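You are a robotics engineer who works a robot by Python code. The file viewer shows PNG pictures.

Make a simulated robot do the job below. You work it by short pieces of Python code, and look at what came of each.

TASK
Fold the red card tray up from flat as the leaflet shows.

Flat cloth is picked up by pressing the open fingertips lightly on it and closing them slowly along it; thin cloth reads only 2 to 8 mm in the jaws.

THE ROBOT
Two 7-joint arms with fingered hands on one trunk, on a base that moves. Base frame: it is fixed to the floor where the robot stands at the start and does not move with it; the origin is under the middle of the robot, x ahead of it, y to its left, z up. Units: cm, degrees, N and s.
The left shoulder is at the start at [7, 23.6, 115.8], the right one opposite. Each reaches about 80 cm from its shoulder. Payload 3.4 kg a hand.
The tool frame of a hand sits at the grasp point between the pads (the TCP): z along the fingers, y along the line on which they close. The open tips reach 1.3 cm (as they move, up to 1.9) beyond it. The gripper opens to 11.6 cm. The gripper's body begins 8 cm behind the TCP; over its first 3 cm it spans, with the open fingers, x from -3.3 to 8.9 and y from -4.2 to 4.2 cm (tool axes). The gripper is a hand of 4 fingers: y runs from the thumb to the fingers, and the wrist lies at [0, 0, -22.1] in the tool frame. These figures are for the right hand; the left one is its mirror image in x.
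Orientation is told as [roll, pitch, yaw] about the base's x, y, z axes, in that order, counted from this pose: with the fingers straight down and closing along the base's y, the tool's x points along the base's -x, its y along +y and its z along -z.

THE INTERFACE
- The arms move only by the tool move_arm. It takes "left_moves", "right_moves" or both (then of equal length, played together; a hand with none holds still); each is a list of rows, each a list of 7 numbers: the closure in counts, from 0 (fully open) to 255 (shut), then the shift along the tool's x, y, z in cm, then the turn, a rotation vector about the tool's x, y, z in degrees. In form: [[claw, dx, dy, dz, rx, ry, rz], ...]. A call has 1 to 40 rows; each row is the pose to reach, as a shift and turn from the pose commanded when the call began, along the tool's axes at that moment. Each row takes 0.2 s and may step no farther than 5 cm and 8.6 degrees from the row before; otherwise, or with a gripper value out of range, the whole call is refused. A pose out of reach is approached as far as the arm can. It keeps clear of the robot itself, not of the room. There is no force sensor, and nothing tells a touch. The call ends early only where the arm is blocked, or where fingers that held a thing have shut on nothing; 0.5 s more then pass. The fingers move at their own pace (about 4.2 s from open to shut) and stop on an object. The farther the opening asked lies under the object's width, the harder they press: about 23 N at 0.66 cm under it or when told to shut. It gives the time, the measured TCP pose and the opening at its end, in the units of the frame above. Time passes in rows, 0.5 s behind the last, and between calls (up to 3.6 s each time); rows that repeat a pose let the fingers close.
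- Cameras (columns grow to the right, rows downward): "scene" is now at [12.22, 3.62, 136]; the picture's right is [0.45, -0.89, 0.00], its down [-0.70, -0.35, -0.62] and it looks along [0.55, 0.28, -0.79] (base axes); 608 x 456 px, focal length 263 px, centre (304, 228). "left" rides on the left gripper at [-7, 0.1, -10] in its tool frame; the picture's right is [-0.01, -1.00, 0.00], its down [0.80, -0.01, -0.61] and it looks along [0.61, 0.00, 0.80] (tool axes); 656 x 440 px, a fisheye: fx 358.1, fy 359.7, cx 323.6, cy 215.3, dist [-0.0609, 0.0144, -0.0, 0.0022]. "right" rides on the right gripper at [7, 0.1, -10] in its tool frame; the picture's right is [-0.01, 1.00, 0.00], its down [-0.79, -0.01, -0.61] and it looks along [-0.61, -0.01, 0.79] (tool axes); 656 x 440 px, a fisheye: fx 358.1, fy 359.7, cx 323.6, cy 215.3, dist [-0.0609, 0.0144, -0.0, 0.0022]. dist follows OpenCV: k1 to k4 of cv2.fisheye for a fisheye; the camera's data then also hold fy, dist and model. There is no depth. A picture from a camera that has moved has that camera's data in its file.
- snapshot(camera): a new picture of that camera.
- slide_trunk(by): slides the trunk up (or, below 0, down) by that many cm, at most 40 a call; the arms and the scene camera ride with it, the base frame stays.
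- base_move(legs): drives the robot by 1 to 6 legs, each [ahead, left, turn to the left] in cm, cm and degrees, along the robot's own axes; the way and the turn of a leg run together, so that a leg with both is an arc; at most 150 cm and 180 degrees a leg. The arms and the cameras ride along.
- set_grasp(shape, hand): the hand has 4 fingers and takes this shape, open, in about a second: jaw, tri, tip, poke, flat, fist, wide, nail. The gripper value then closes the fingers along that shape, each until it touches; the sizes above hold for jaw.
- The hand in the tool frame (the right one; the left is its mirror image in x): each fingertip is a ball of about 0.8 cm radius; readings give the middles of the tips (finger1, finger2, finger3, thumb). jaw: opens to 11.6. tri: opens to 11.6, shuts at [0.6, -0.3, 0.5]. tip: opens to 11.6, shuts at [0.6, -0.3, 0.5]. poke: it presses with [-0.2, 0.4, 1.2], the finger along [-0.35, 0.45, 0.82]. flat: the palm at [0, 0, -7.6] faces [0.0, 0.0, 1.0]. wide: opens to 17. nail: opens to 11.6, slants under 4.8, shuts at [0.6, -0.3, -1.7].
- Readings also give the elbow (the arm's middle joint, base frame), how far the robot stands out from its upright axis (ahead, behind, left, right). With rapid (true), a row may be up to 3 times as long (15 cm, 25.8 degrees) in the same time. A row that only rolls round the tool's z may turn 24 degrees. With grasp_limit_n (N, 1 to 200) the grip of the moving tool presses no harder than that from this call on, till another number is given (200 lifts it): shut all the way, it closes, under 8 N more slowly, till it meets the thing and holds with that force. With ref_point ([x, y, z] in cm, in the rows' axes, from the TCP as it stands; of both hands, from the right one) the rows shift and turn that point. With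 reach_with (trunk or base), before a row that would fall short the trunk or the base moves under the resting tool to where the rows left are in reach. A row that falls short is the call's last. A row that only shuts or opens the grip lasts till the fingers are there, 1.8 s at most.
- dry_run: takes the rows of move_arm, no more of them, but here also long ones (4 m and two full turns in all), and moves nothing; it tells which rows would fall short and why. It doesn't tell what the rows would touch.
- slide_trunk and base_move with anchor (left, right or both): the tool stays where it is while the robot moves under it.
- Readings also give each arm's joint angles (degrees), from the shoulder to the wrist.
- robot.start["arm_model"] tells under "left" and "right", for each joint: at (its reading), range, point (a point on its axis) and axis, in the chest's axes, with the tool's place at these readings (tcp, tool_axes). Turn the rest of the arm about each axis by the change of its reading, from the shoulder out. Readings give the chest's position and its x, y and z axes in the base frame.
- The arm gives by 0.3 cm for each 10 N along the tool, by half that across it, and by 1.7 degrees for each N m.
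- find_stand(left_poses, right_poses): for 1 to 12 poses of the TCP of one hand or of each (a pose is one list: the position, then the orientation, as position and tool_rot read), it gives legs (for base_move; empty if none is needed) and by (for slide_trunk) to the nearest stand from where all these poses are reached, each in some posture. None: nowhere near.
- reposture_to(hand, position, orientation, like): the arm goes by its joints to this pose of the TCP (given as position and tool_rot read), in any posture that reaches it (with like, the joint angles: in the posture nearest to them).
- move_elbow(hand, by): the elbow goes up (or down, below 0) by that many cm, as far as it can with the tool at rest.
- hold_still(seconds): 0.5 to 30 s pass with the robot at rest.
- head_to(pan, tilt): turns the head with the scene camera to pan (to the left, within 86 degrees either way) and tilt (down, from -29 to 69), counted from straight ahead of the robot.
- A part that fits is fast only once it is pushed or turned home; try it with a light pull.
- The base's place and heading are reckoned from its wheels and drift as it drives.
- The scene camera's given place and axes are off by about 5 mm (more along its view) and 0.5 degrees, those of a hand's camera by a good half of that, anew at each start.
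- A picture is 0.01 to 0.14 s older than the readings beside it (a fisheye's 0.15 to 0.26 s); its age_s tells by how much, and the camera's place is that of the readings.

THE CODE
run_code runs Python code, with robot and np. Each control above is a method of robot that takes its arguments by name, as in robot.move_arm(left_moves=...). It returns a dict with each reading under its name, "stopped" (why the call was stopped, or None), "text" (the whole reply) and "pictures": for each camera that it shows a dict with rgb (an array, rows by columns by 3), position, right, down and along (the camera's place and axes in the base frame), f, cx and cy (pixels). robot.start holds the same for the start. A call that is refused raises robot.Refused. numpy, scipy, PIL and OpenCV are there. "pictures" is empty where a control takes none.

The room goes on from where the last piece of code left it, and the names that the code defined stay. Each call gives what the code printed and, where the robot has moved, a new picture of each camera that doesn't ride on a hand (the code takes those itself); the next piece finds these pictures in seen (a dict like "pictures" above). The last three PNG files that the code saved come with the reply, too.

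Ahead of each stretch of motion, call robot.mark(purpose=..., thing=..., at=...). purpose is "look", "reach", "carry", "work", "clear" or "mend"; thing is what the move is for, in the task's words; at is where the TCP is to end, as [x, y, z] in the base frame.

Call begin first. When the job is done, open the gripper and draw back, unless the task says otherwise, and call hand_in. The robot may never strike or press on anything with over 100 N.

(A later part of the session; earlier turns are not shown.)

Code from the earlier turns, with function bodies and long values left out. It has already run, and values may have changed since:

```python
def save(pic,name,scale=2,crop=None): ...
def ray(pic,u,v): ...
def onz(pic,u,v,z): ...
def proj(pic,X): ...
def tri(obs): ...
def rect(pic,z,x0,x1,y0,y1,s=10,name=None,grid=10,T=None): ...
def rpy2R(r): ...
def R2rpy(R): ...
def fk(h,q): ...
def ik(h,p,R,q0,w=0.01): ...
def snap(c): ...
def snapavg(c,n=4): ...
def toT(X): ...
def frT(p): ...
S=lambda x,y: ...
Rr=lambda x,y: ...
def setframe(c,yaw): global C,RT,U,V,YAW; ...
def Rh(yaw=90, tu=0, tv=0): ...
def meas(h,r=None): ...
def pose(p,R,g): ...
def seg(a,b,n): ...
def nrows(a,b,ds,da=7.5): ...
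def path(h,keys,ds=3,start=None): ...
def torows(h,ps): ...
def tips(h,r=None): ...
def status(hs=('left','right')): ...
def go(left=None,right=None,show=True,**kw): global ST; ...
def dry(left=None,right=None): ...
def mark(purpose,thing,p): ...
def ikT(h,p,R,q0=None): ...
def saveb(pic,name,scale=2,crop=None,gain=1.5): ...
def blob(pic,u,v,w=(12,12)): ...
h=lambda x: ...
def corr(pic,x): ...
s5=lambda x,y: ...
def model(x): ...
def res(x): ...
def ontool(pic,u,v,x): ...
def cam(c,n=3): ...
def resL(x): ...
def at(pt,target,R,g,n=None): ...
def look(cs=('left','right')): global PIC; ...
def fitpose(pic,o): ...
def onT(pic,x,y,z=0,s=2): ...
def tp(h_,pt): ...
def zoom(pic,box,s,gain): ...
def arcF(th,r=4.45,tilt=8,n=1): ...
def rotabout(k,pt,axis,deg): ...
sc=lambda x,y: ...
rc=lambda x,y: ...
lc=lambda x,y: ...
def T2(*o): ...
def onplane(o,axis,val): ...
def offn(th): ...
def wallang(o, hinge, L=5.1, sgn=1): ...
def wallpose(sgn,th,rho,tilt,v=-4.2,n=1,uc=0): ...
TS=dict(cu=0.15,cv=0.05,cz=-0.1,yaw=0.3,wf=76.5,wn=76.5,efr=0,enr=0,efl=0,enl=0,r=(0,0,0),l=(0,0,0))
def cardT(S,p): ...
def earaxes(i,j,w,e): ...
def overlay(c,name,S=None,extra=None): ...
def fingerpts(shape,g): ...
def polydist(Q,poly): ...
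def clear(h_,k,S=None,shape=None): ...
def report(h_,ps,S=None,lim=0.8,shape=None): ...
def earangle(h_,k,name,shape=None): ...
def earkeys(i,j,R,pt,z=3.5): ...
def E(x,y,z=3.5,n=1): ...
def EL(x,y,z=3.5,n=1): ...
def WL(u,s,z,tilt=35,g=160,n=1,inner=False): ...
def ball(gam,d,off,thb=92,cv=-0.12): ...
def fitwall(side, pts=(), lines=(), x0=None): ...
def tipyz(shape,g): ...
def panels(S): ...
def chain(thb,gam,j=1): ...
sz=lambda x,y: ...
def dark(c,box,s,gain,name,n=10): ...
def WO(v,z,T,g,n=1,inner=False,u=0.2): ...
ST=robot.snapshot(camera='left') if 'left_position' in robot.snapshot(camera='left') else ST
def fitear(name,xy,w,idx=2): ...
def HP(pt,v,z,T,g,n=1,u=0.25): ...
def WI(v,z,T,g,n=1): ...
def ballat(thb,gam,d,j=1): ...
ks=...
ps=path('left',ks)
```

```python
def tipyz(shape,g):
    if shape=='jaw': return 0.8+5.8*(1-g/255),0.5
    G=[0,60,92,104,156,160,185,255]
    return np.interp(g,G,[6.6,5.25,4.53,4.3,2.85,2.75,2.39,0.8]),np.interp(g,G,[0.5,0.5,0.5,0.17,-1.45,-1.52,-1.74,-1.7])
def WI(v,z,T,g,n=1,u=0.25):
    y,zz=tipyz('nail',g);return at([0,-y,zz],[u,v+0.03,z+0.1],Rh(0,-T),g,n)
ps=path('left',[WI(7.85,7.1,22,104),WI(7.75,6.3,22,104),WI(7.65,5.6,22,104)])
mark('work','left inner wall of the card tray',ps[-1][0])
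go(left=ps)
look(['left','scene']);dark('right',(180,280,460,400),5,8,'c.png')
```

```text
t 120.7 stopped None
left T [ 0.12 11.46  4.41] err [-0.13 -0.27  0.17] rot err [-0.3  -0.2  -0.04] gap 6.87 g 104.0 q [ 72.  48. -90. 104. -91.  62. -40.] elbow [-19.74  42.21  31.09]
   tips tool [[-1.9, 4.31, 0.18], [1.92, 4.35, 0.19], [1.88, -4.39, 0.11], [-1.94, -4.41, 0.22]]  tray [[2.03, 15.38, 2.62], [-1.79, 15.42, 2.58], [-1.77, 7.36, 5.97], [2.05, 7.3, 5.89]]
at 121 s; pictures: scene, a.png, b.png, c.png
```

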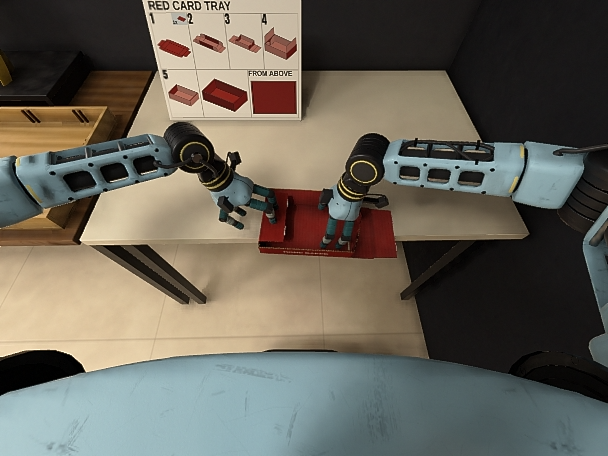

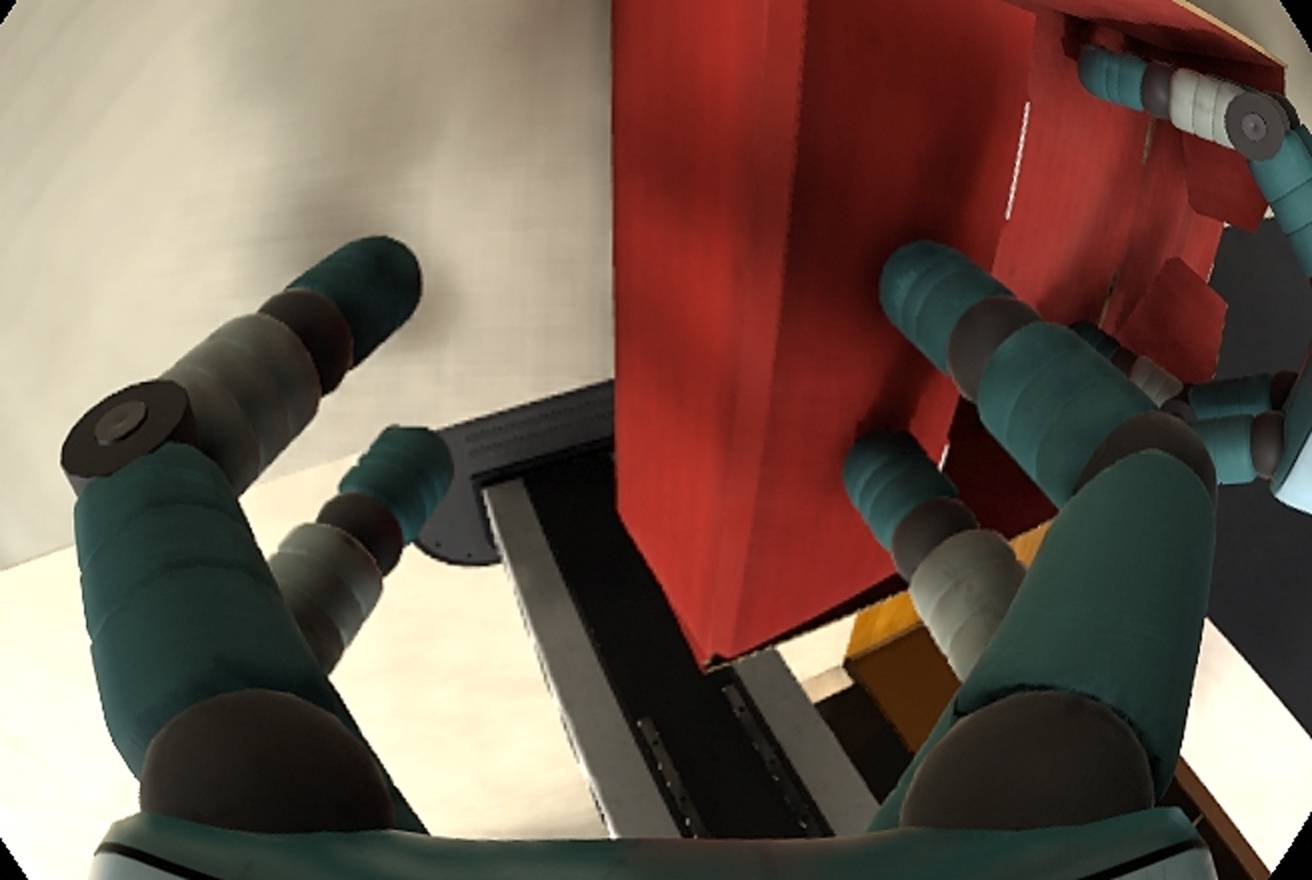

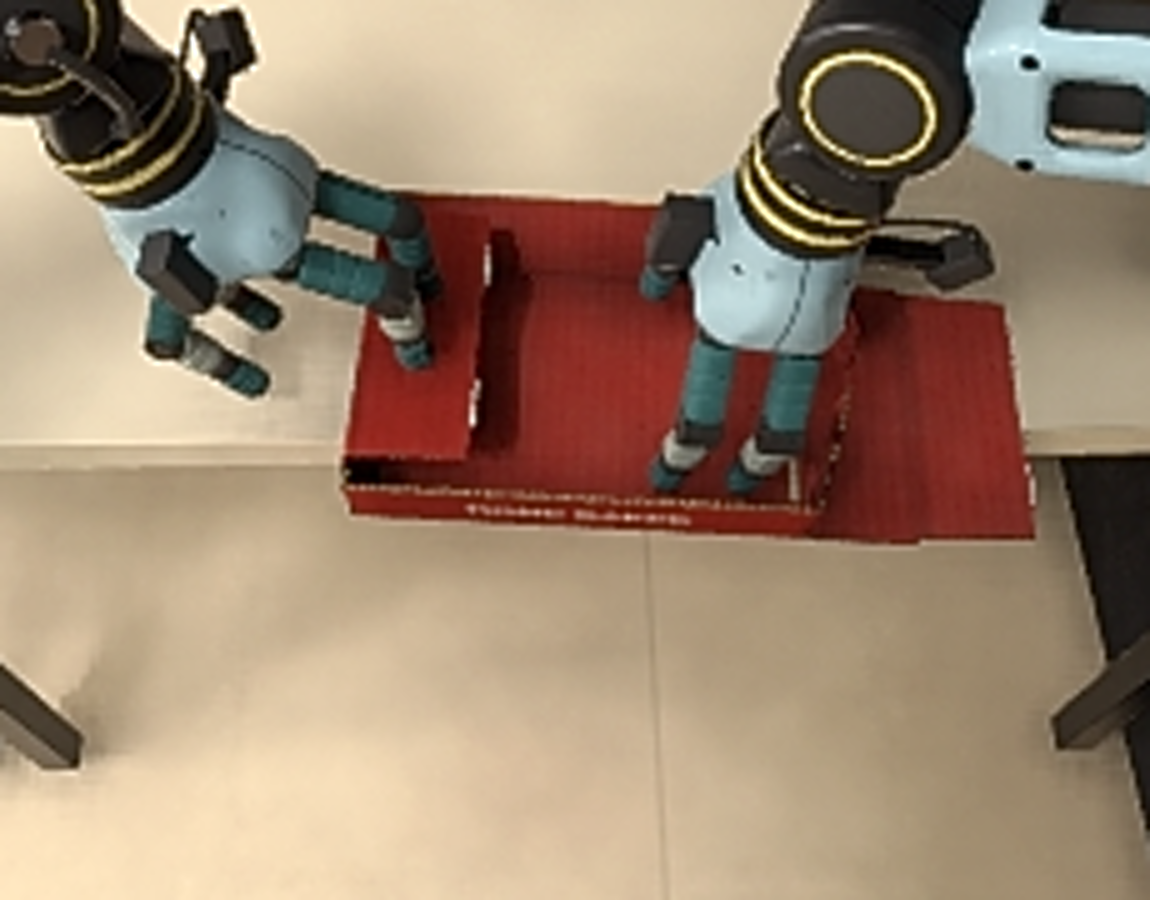

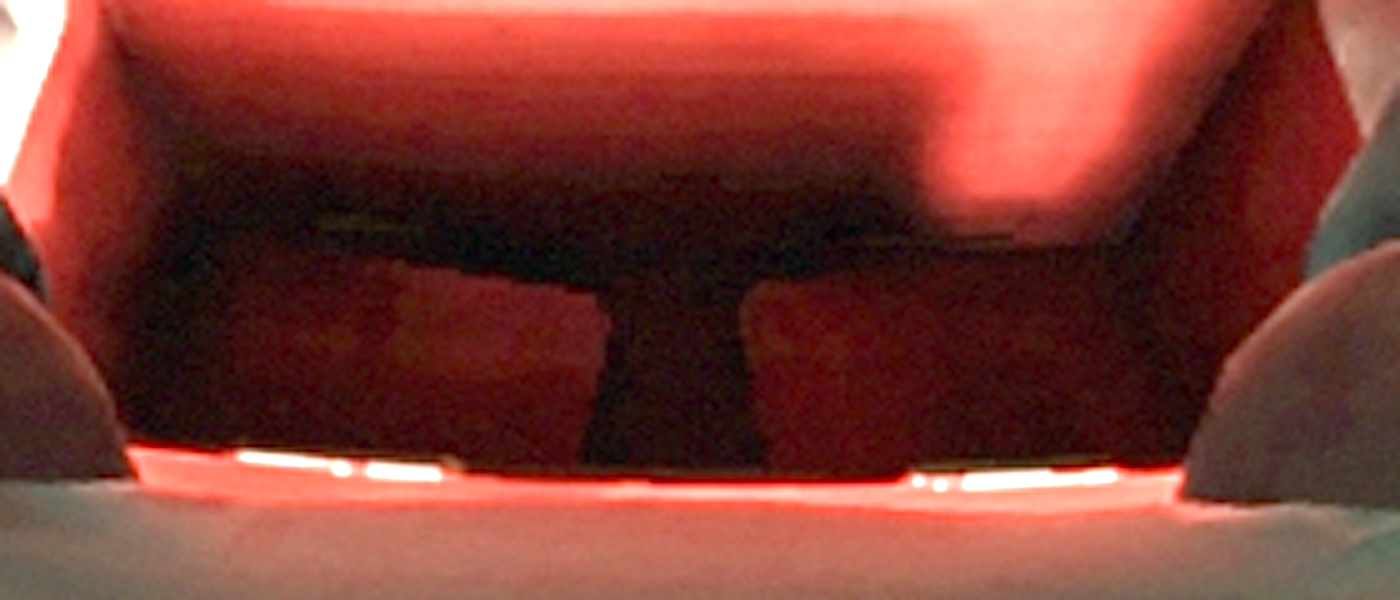

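```python
fitwall('l',pts=[(lc(1035,13),'i',1),(sc(466,459),'i',2),(lc(706,657),'o',2)],lines=[(lc(800,100),'i',0,3),(lc(763,100),'o',1,2)],x0=[92,90])
fitear('efl',(600,300),83);fitear('enl',(745,290),83)
TS['wf']=TS['wn']=83
overlay('left','a.png');overlay('scene','b.png')
```

```text
[92.89 90.61] [-1.1  4.7 -0.7  0.3  1.5  0.9  1.2  1.5]
efl [108.26  78.18] fixed w [101.8] [ 4.85 -2.72] high pt [3.74 9.41 4.95]
enl [103.32  82.18] fixed w [102.31] [-0.75 -0.58] high pt [-3.74  9.38  4.95]
at 121 s; pictures: a.png, b.png
```

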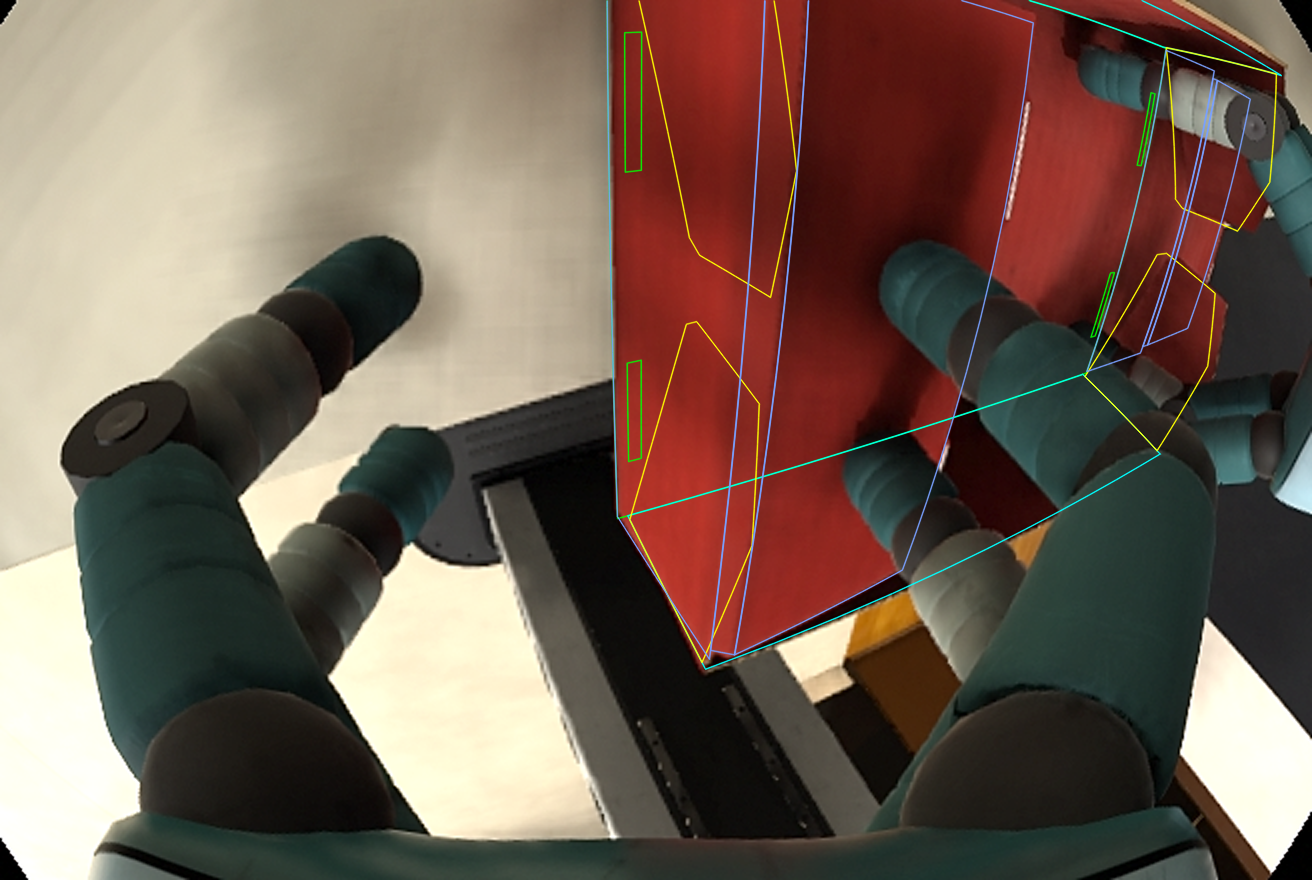

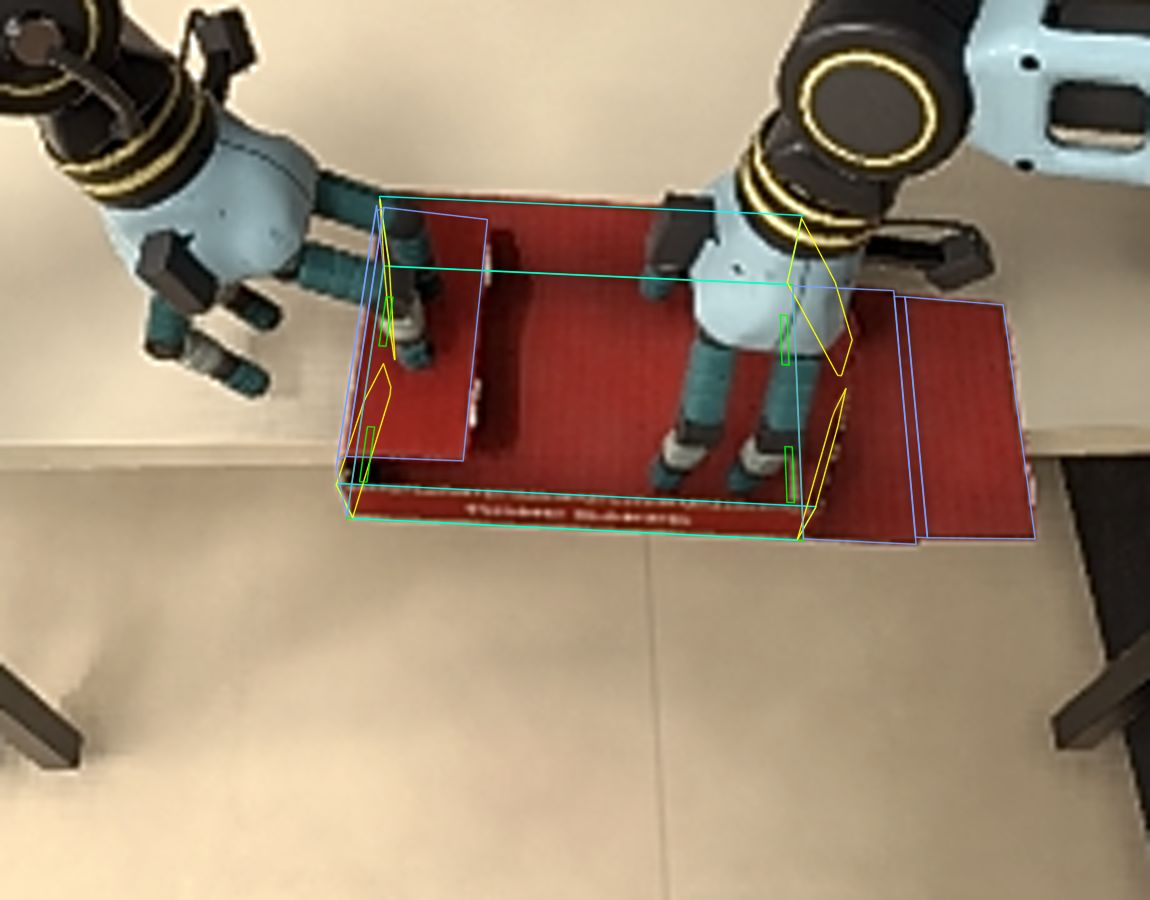

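```python
ps=path('left',[WI(7.7,5.1,19,104),WI(7.75,4.65,15,104),WI(7.75,4.4,11,114),WI(7.7,4.3,7,125),WI(7.6,4.2,4,137),WI(7.5,4.1,2,149)])
mark('work','left inner wall of the card tray',ps[-1][0])
go(left=ps)
look(['left','scene']);dark('right',(180,280,460,400),5,6,'c.png')
```

```text
t 122.5 stopped None
left T [-0.02 10.37  3.17] err [-0.27 -0.16  0.31] rot err [-0.2  -0.3   0.16] gap 0.0 g 149.0 q [  77.   34.  -97.  100. -102.   76.  -24.] elbow [-15.03  36.99  31.77]
   tips tool [[-1.94, 0.82, -1.51], [1.88, 0.81, -1.56], [1.9, -0.84, -1.45], [-1.93, -0.83, -1.51]]  tray [[1.91, 11.25, 4.66], [-1.91, 11.24, 4.69], [-1.92, 9.58, 4.64], [1.91, 9.61, 4.72]]
at 123 s; pictures: scene, a.png, b.png, c.png
```

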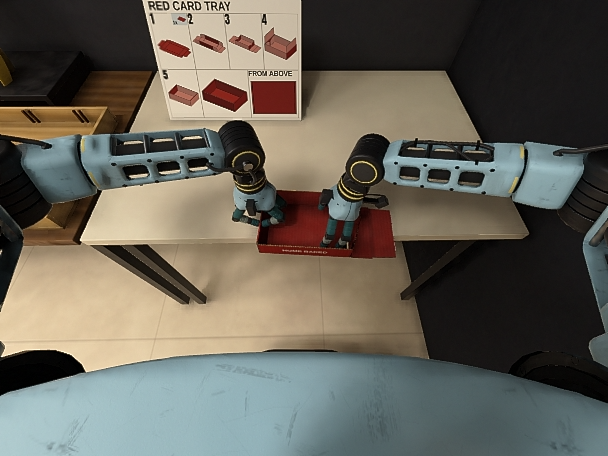

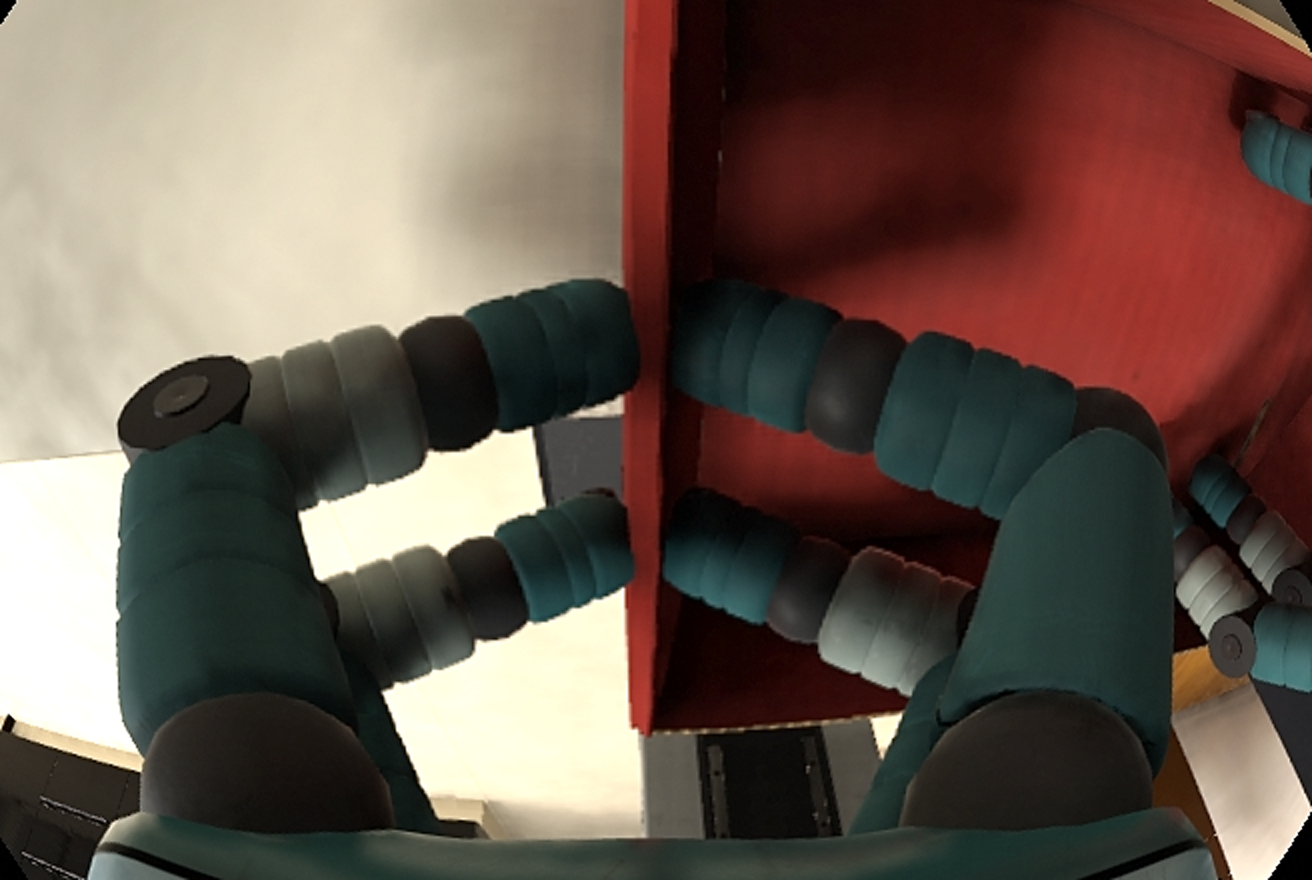

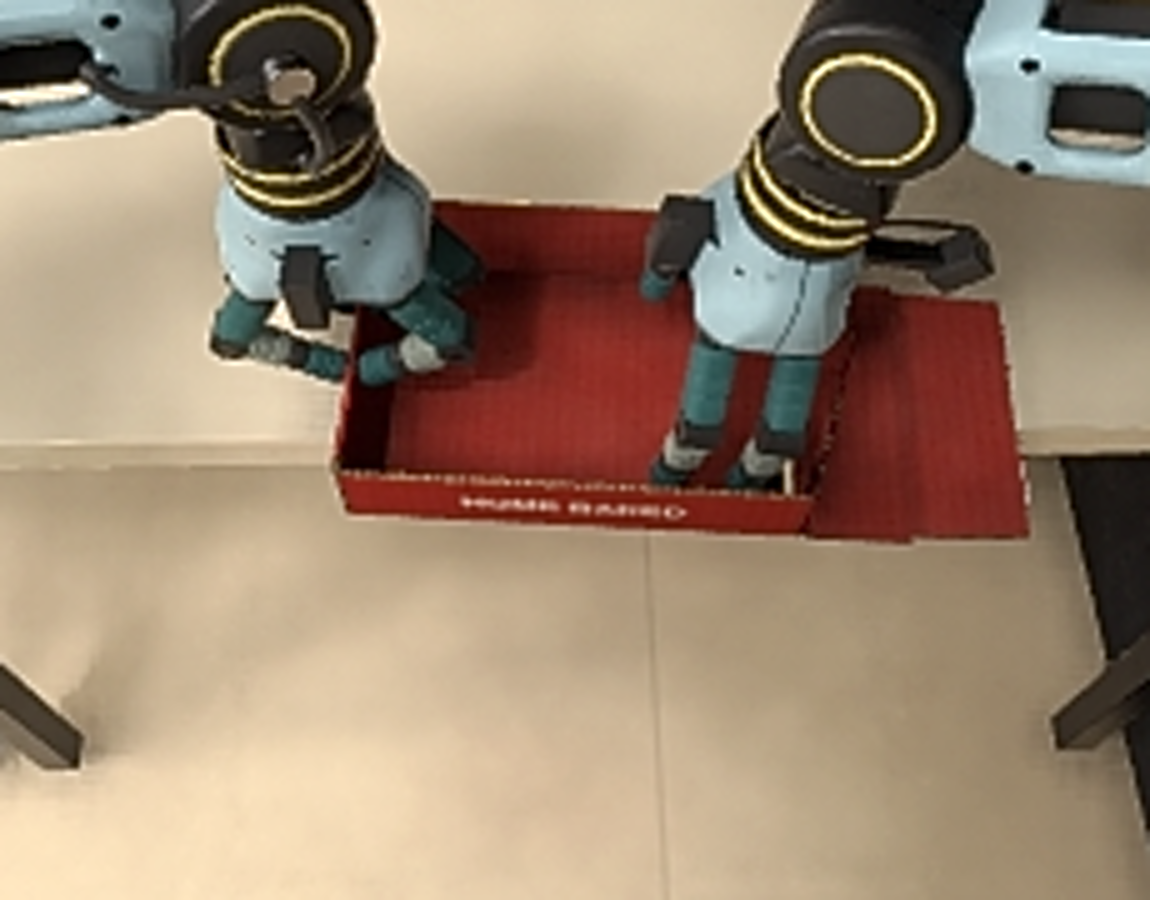

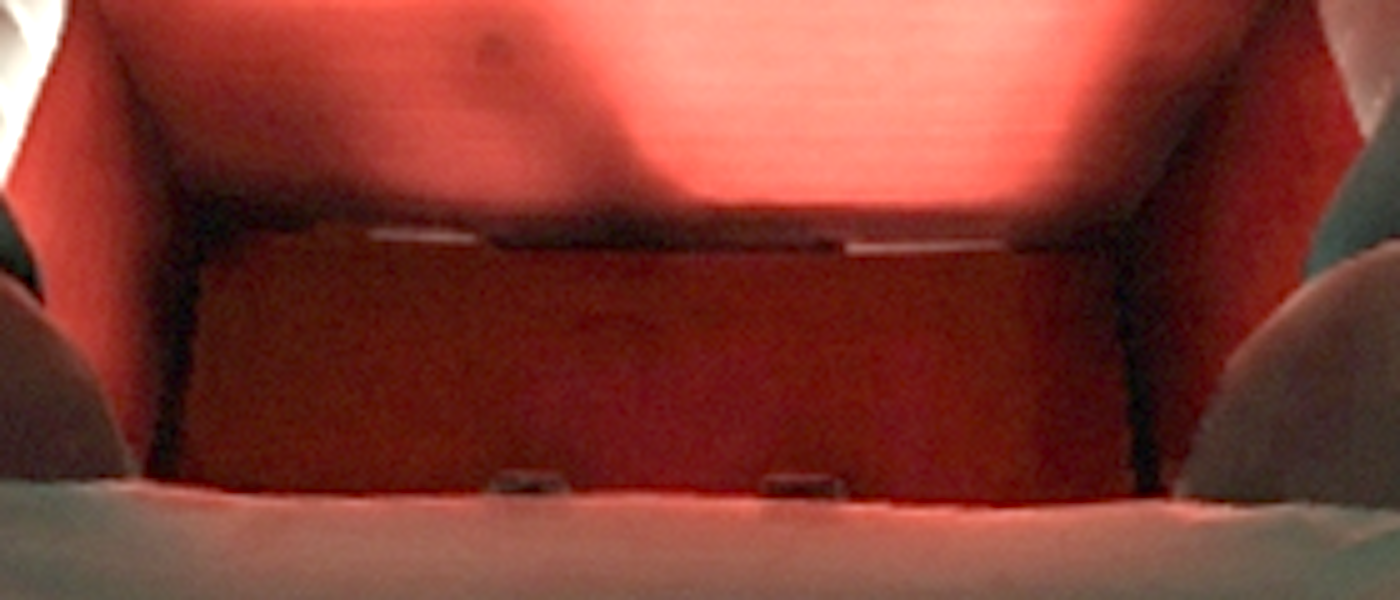

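```python
print(ST['text'])
dark('left',(290,0,420,380),3,3,'a.png');dark('scene',(245,180,310,262),12,2.5,'b.png');saveb(PIC['right'],'c.png',2,gain=1.8)
print(onplane(lc(720,165),2,0.0),onplane(lc(722,90),2,0.0),onplane(lc(700,460),2,0.2),onplane(sc(388,430),2,0.1))
print('rim',onplane(lc(671,100),2,5.1),onplane(lc(624,100),2,5.1),onplane(lc(651,725),2,5.1),onplane(lc(630,725),2,5.1))
print('base corner',onplane(sc(346,514),2,-0.2),onplane(sc(1028,537),2,-0.1),onplane(sc(998,304),2,-0.1))
```

```text
clock: 122.5
left_position: [44.57, 27.8, 81.5]
left_tool_rot: [-2.2, -0.3, 10.0]
left_finger_gap: 0.0
left_shape: nail
left_fingertips: [[-1.94, 0.82, -1.51], [1.88, 0.81, -1.56], [1.9, -0.84, -1.45], [-1.93, -0.83, -1.51]]
left_joint angles: [77.4, 33.6, -96.6, 100.0, -102.3, 76.5, -24.5]
left_elbow: [25.23, 51.46, 110.1]
right_position: [47.73, 12.04, 79.88]
right_tool_rot: [0.0, -12.1, 103.6]
right_finger_gap: 9.23
right_shape: nail
right_fingertips: [[1.99, 5.32, 0.53], [-1.86, 5.29, 0.45], [-1.92, -5.33, 0.52], [1.94, -5.31, 0.59]]
right_joint angles: [79.2, 35.6, -102.2, 100.3, 82.8, -62.7, -115.5]
right_elbow: [41.17, -20.58, 110.55]
left joints allow a turn about the tool's z of: [140.0, -200.0]
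trunk travel left (down, up): [-66.5, 27.5]
robot x, y, heading: [3.35, 9.22, 12.8]
stands out: [53.9, 26.3, 42.8, 44.1]
chest position: [3.26, 9.12, 115.83]
chest axes: [[0.9759, 0.2184, -0.0003], [-0.2184, 0.9759, 0.0003], [0.0004, -0.0002, 1.0]]
head pan, tilt: [0.1, 59.9]
[2.79 8.9  0.  ] [4.23 8.92 0.  ] [-3.9   8.96  0.2 ] [-2.58  9.11  0.1 ]
rim [ 4.97 10.2   5.1 ] [ 4.97 10.69  5.1 ] [-7.07 10.24  5.1 ] [-7.04 10.68  5.1 ]
base corner [-6.96 10.6  -0.2 ] [ -6.49 -21.13  -0.1 ] [  6.5 -21.2  -0.1]
at 123 s; pictures: a.png, b.png, c.png
```

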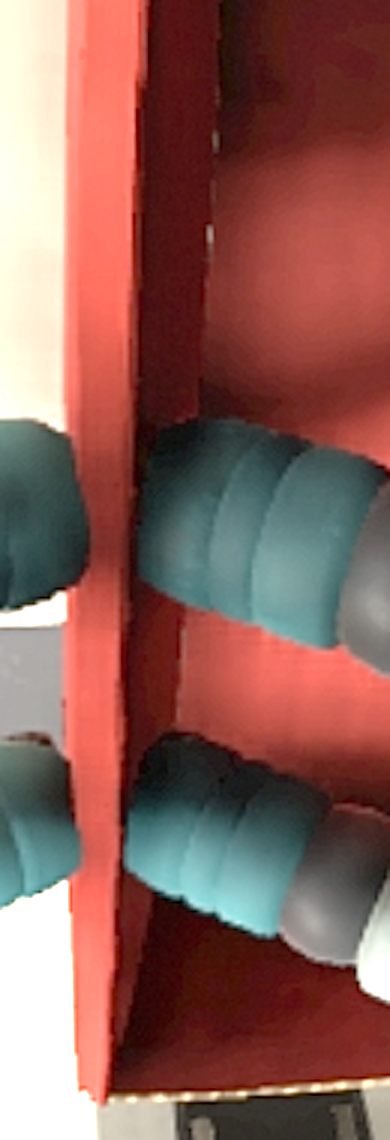

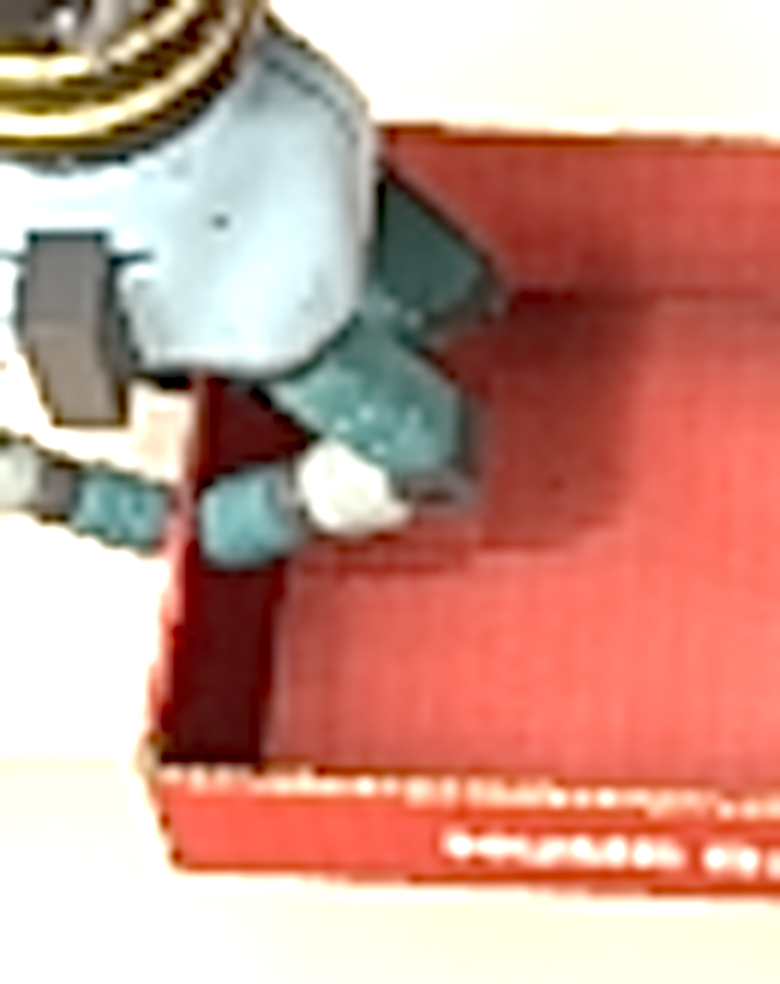

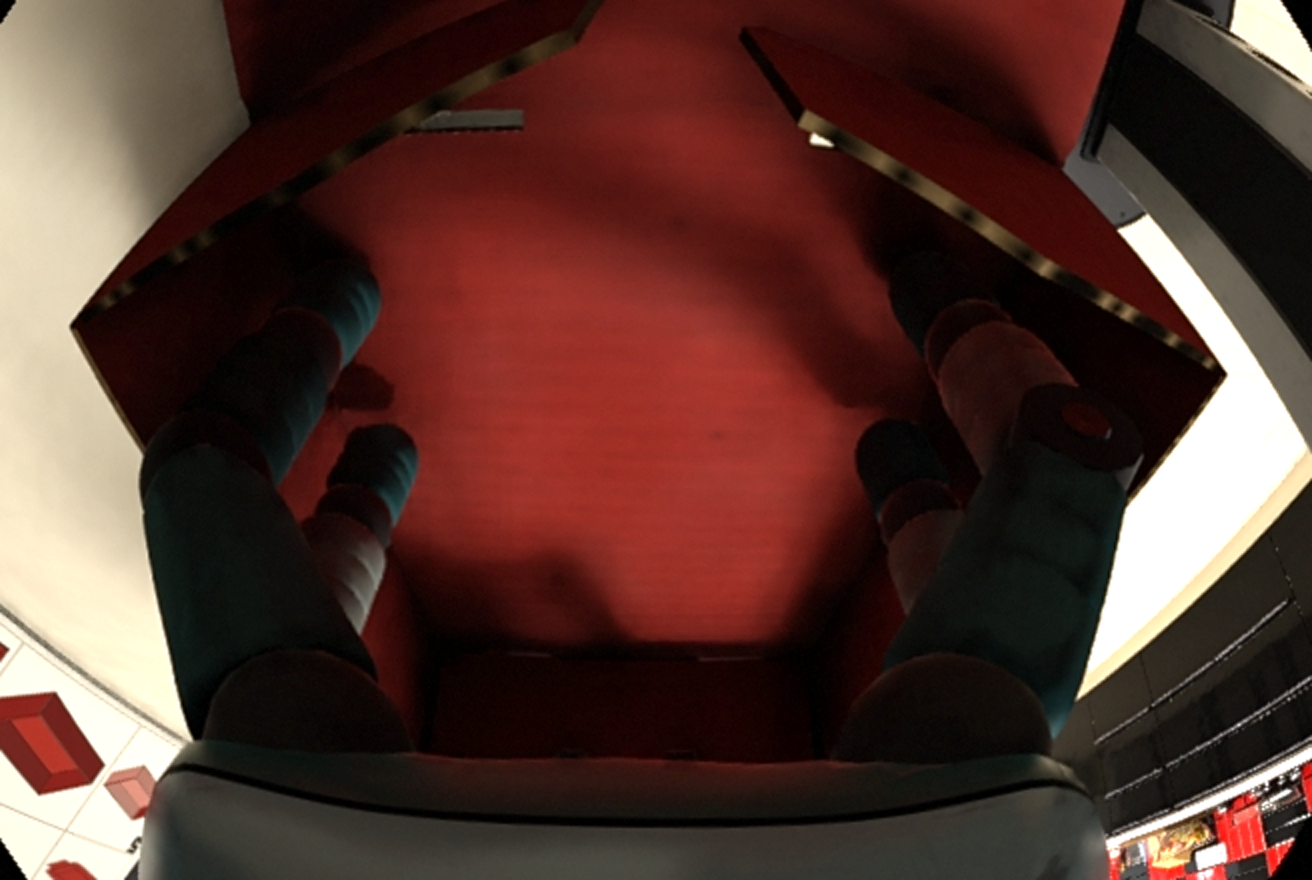

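```python
import linecache
fn=WI.__code__.co_filename;print(fn,go.__code__.co_filename)
pre_=''.join(ch for ch in fn if not ch.isdigit())
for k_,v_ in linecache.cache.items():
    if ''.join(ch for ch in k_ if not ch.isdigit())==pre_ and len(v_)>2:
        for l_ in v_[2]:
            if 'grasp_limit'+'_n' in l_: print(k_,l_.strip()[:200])
```

```text
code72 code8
at 123 s; pictures: none, as the robot has not moved
```

```python
TS['cv']=0.13;TS['wf']=TS['wn']=88
def WP(v,z,g,T=0,n=1,u=0.25): return at([0,0,-1.7],[u,v+0.03,z+0.1],Rh(0,-T),g,n)
ps=path('left',[WP(10.35,4.6,215,1),WP(10.15,4.2,215,0),WP(10.0,3.4,215),WP(9.95,2.6,215),WP(9.95,1.9,215)])
mark('work','left inner wall of the card tray',ps[-1][0])
go(left=ps,grasp_limit_n=15)
look(['left','scene']);dark('right',(180,280,460,400),5,6,'c.png')
```

```text
t 124.2 stopped None
left T [0.12 9.86 0.25] err [-0.13 -0.12 -0.05] rot err [-0.1   0.   -0.04] gap 1.86 g 215.0 q [  75.   30.  -99.   96. -105.   76.  -24.] elbow [-14.22  35.46  30.57]
   tips tool [[-1.86, 1.52, -1.83], [1.83, 1.49, -1.89], [1.94, -1.58, -1.85], [-1.91, -1.56, -1.76]]  tray [[1.98, 11.38, 2.08], [-1.71, 11.36, 2.14], [-1.82, 8.29, 2.11], [2.03, 8.3, 2.02]]
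at 124 s; pictures: scene, a.png, b.png, c.png
```

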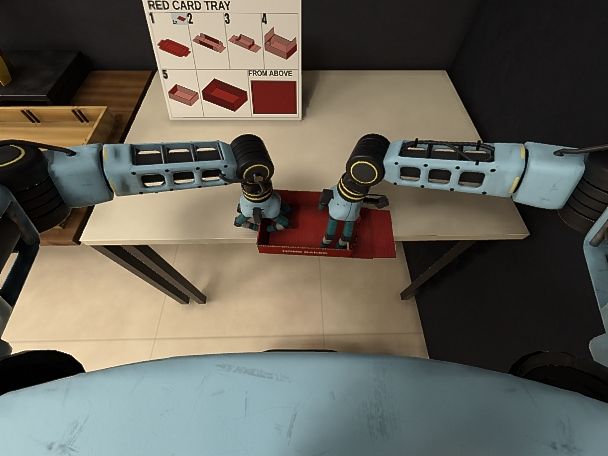

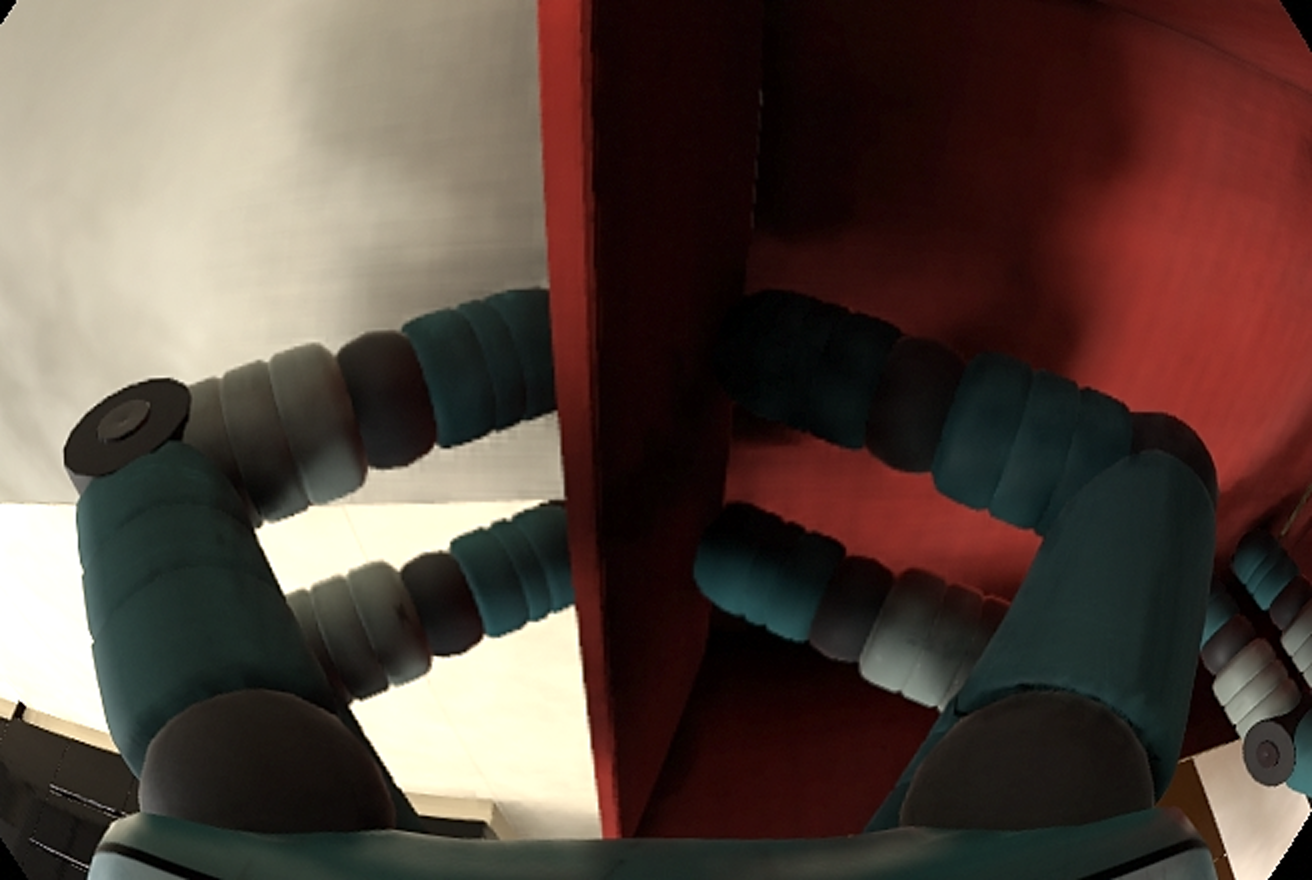

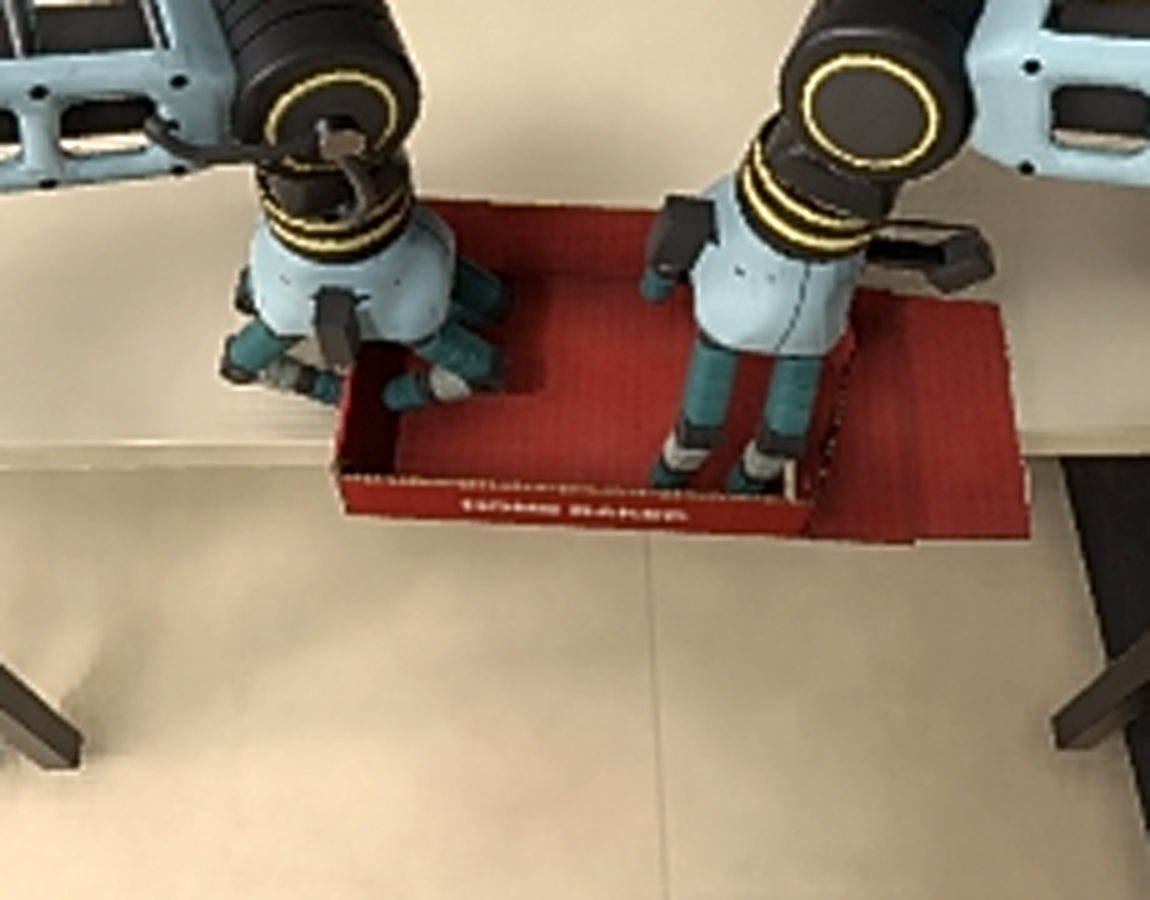

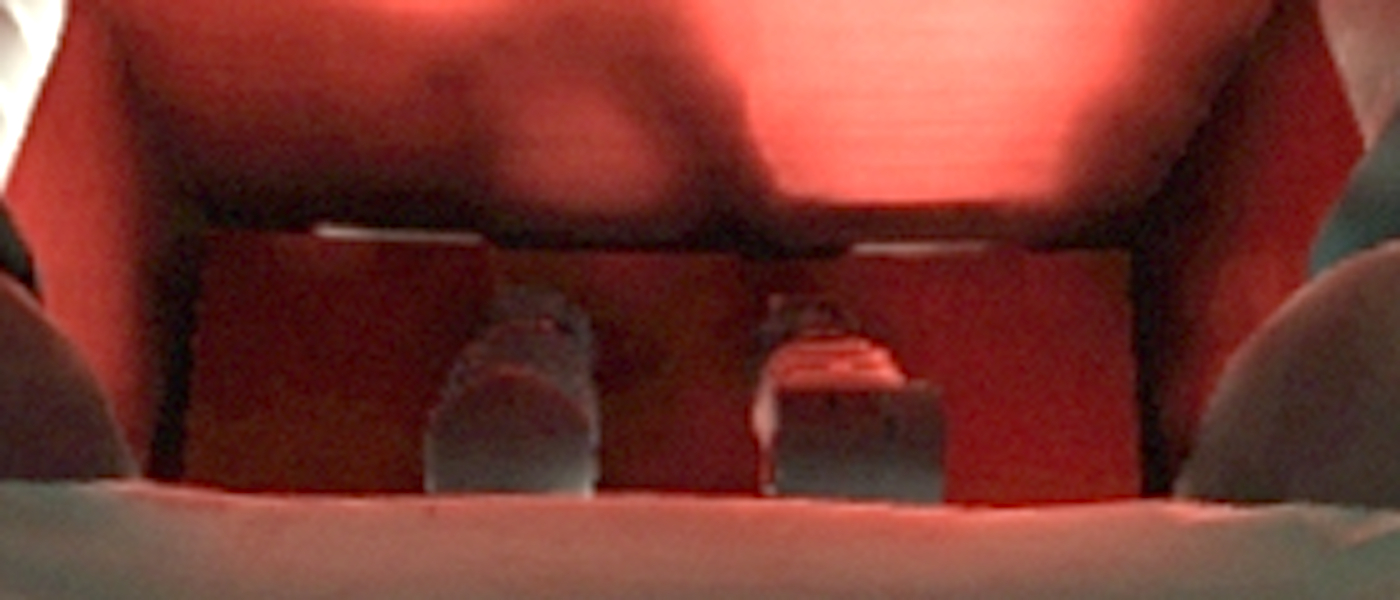

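```python
ps=path('left',[WP(10.08,1.85,255),WP(10.22,1.8,255),WP(10.36,1.75,255),WP(10.48,1.7,255),WP(10.5,1.5,255)])
mark('work','left inner wall of the card tray',ps[-1][0])
go(left=ps,grasp_limit_n=200)
look(['left','scene']);dark('right',(180,280,460,400),5,6,'c.png');dark('left',(200,0,500,430),2.5,4,'a.png')
```

```text
t 126.1 stopped None
left T [ 0.   10.48  0.  ] err [-0.25 -0.05  0.1 ] rot err [-0.1   0.1   0.16] gap 0.86 g 255.0 q [  75.   31.  -99.   96. -105.   75.  -24.] elbow [-14.52  35.82  30.24]
   tips tool [[-1.9, 0.82, -2.19], [1.97, 0.8, -2.18], [1.91, -0.94, -2.12], [-1.81, -0.95, -2.14]]  tray [[1.9, 11.31, 2.19], [-1.97, 11.28, 2.19], [-1.9, 9.54, 2.13], [1.82, 9.54, 2.14]]
at 126 s; pictures: scene, b.png, c.png, a.png
```

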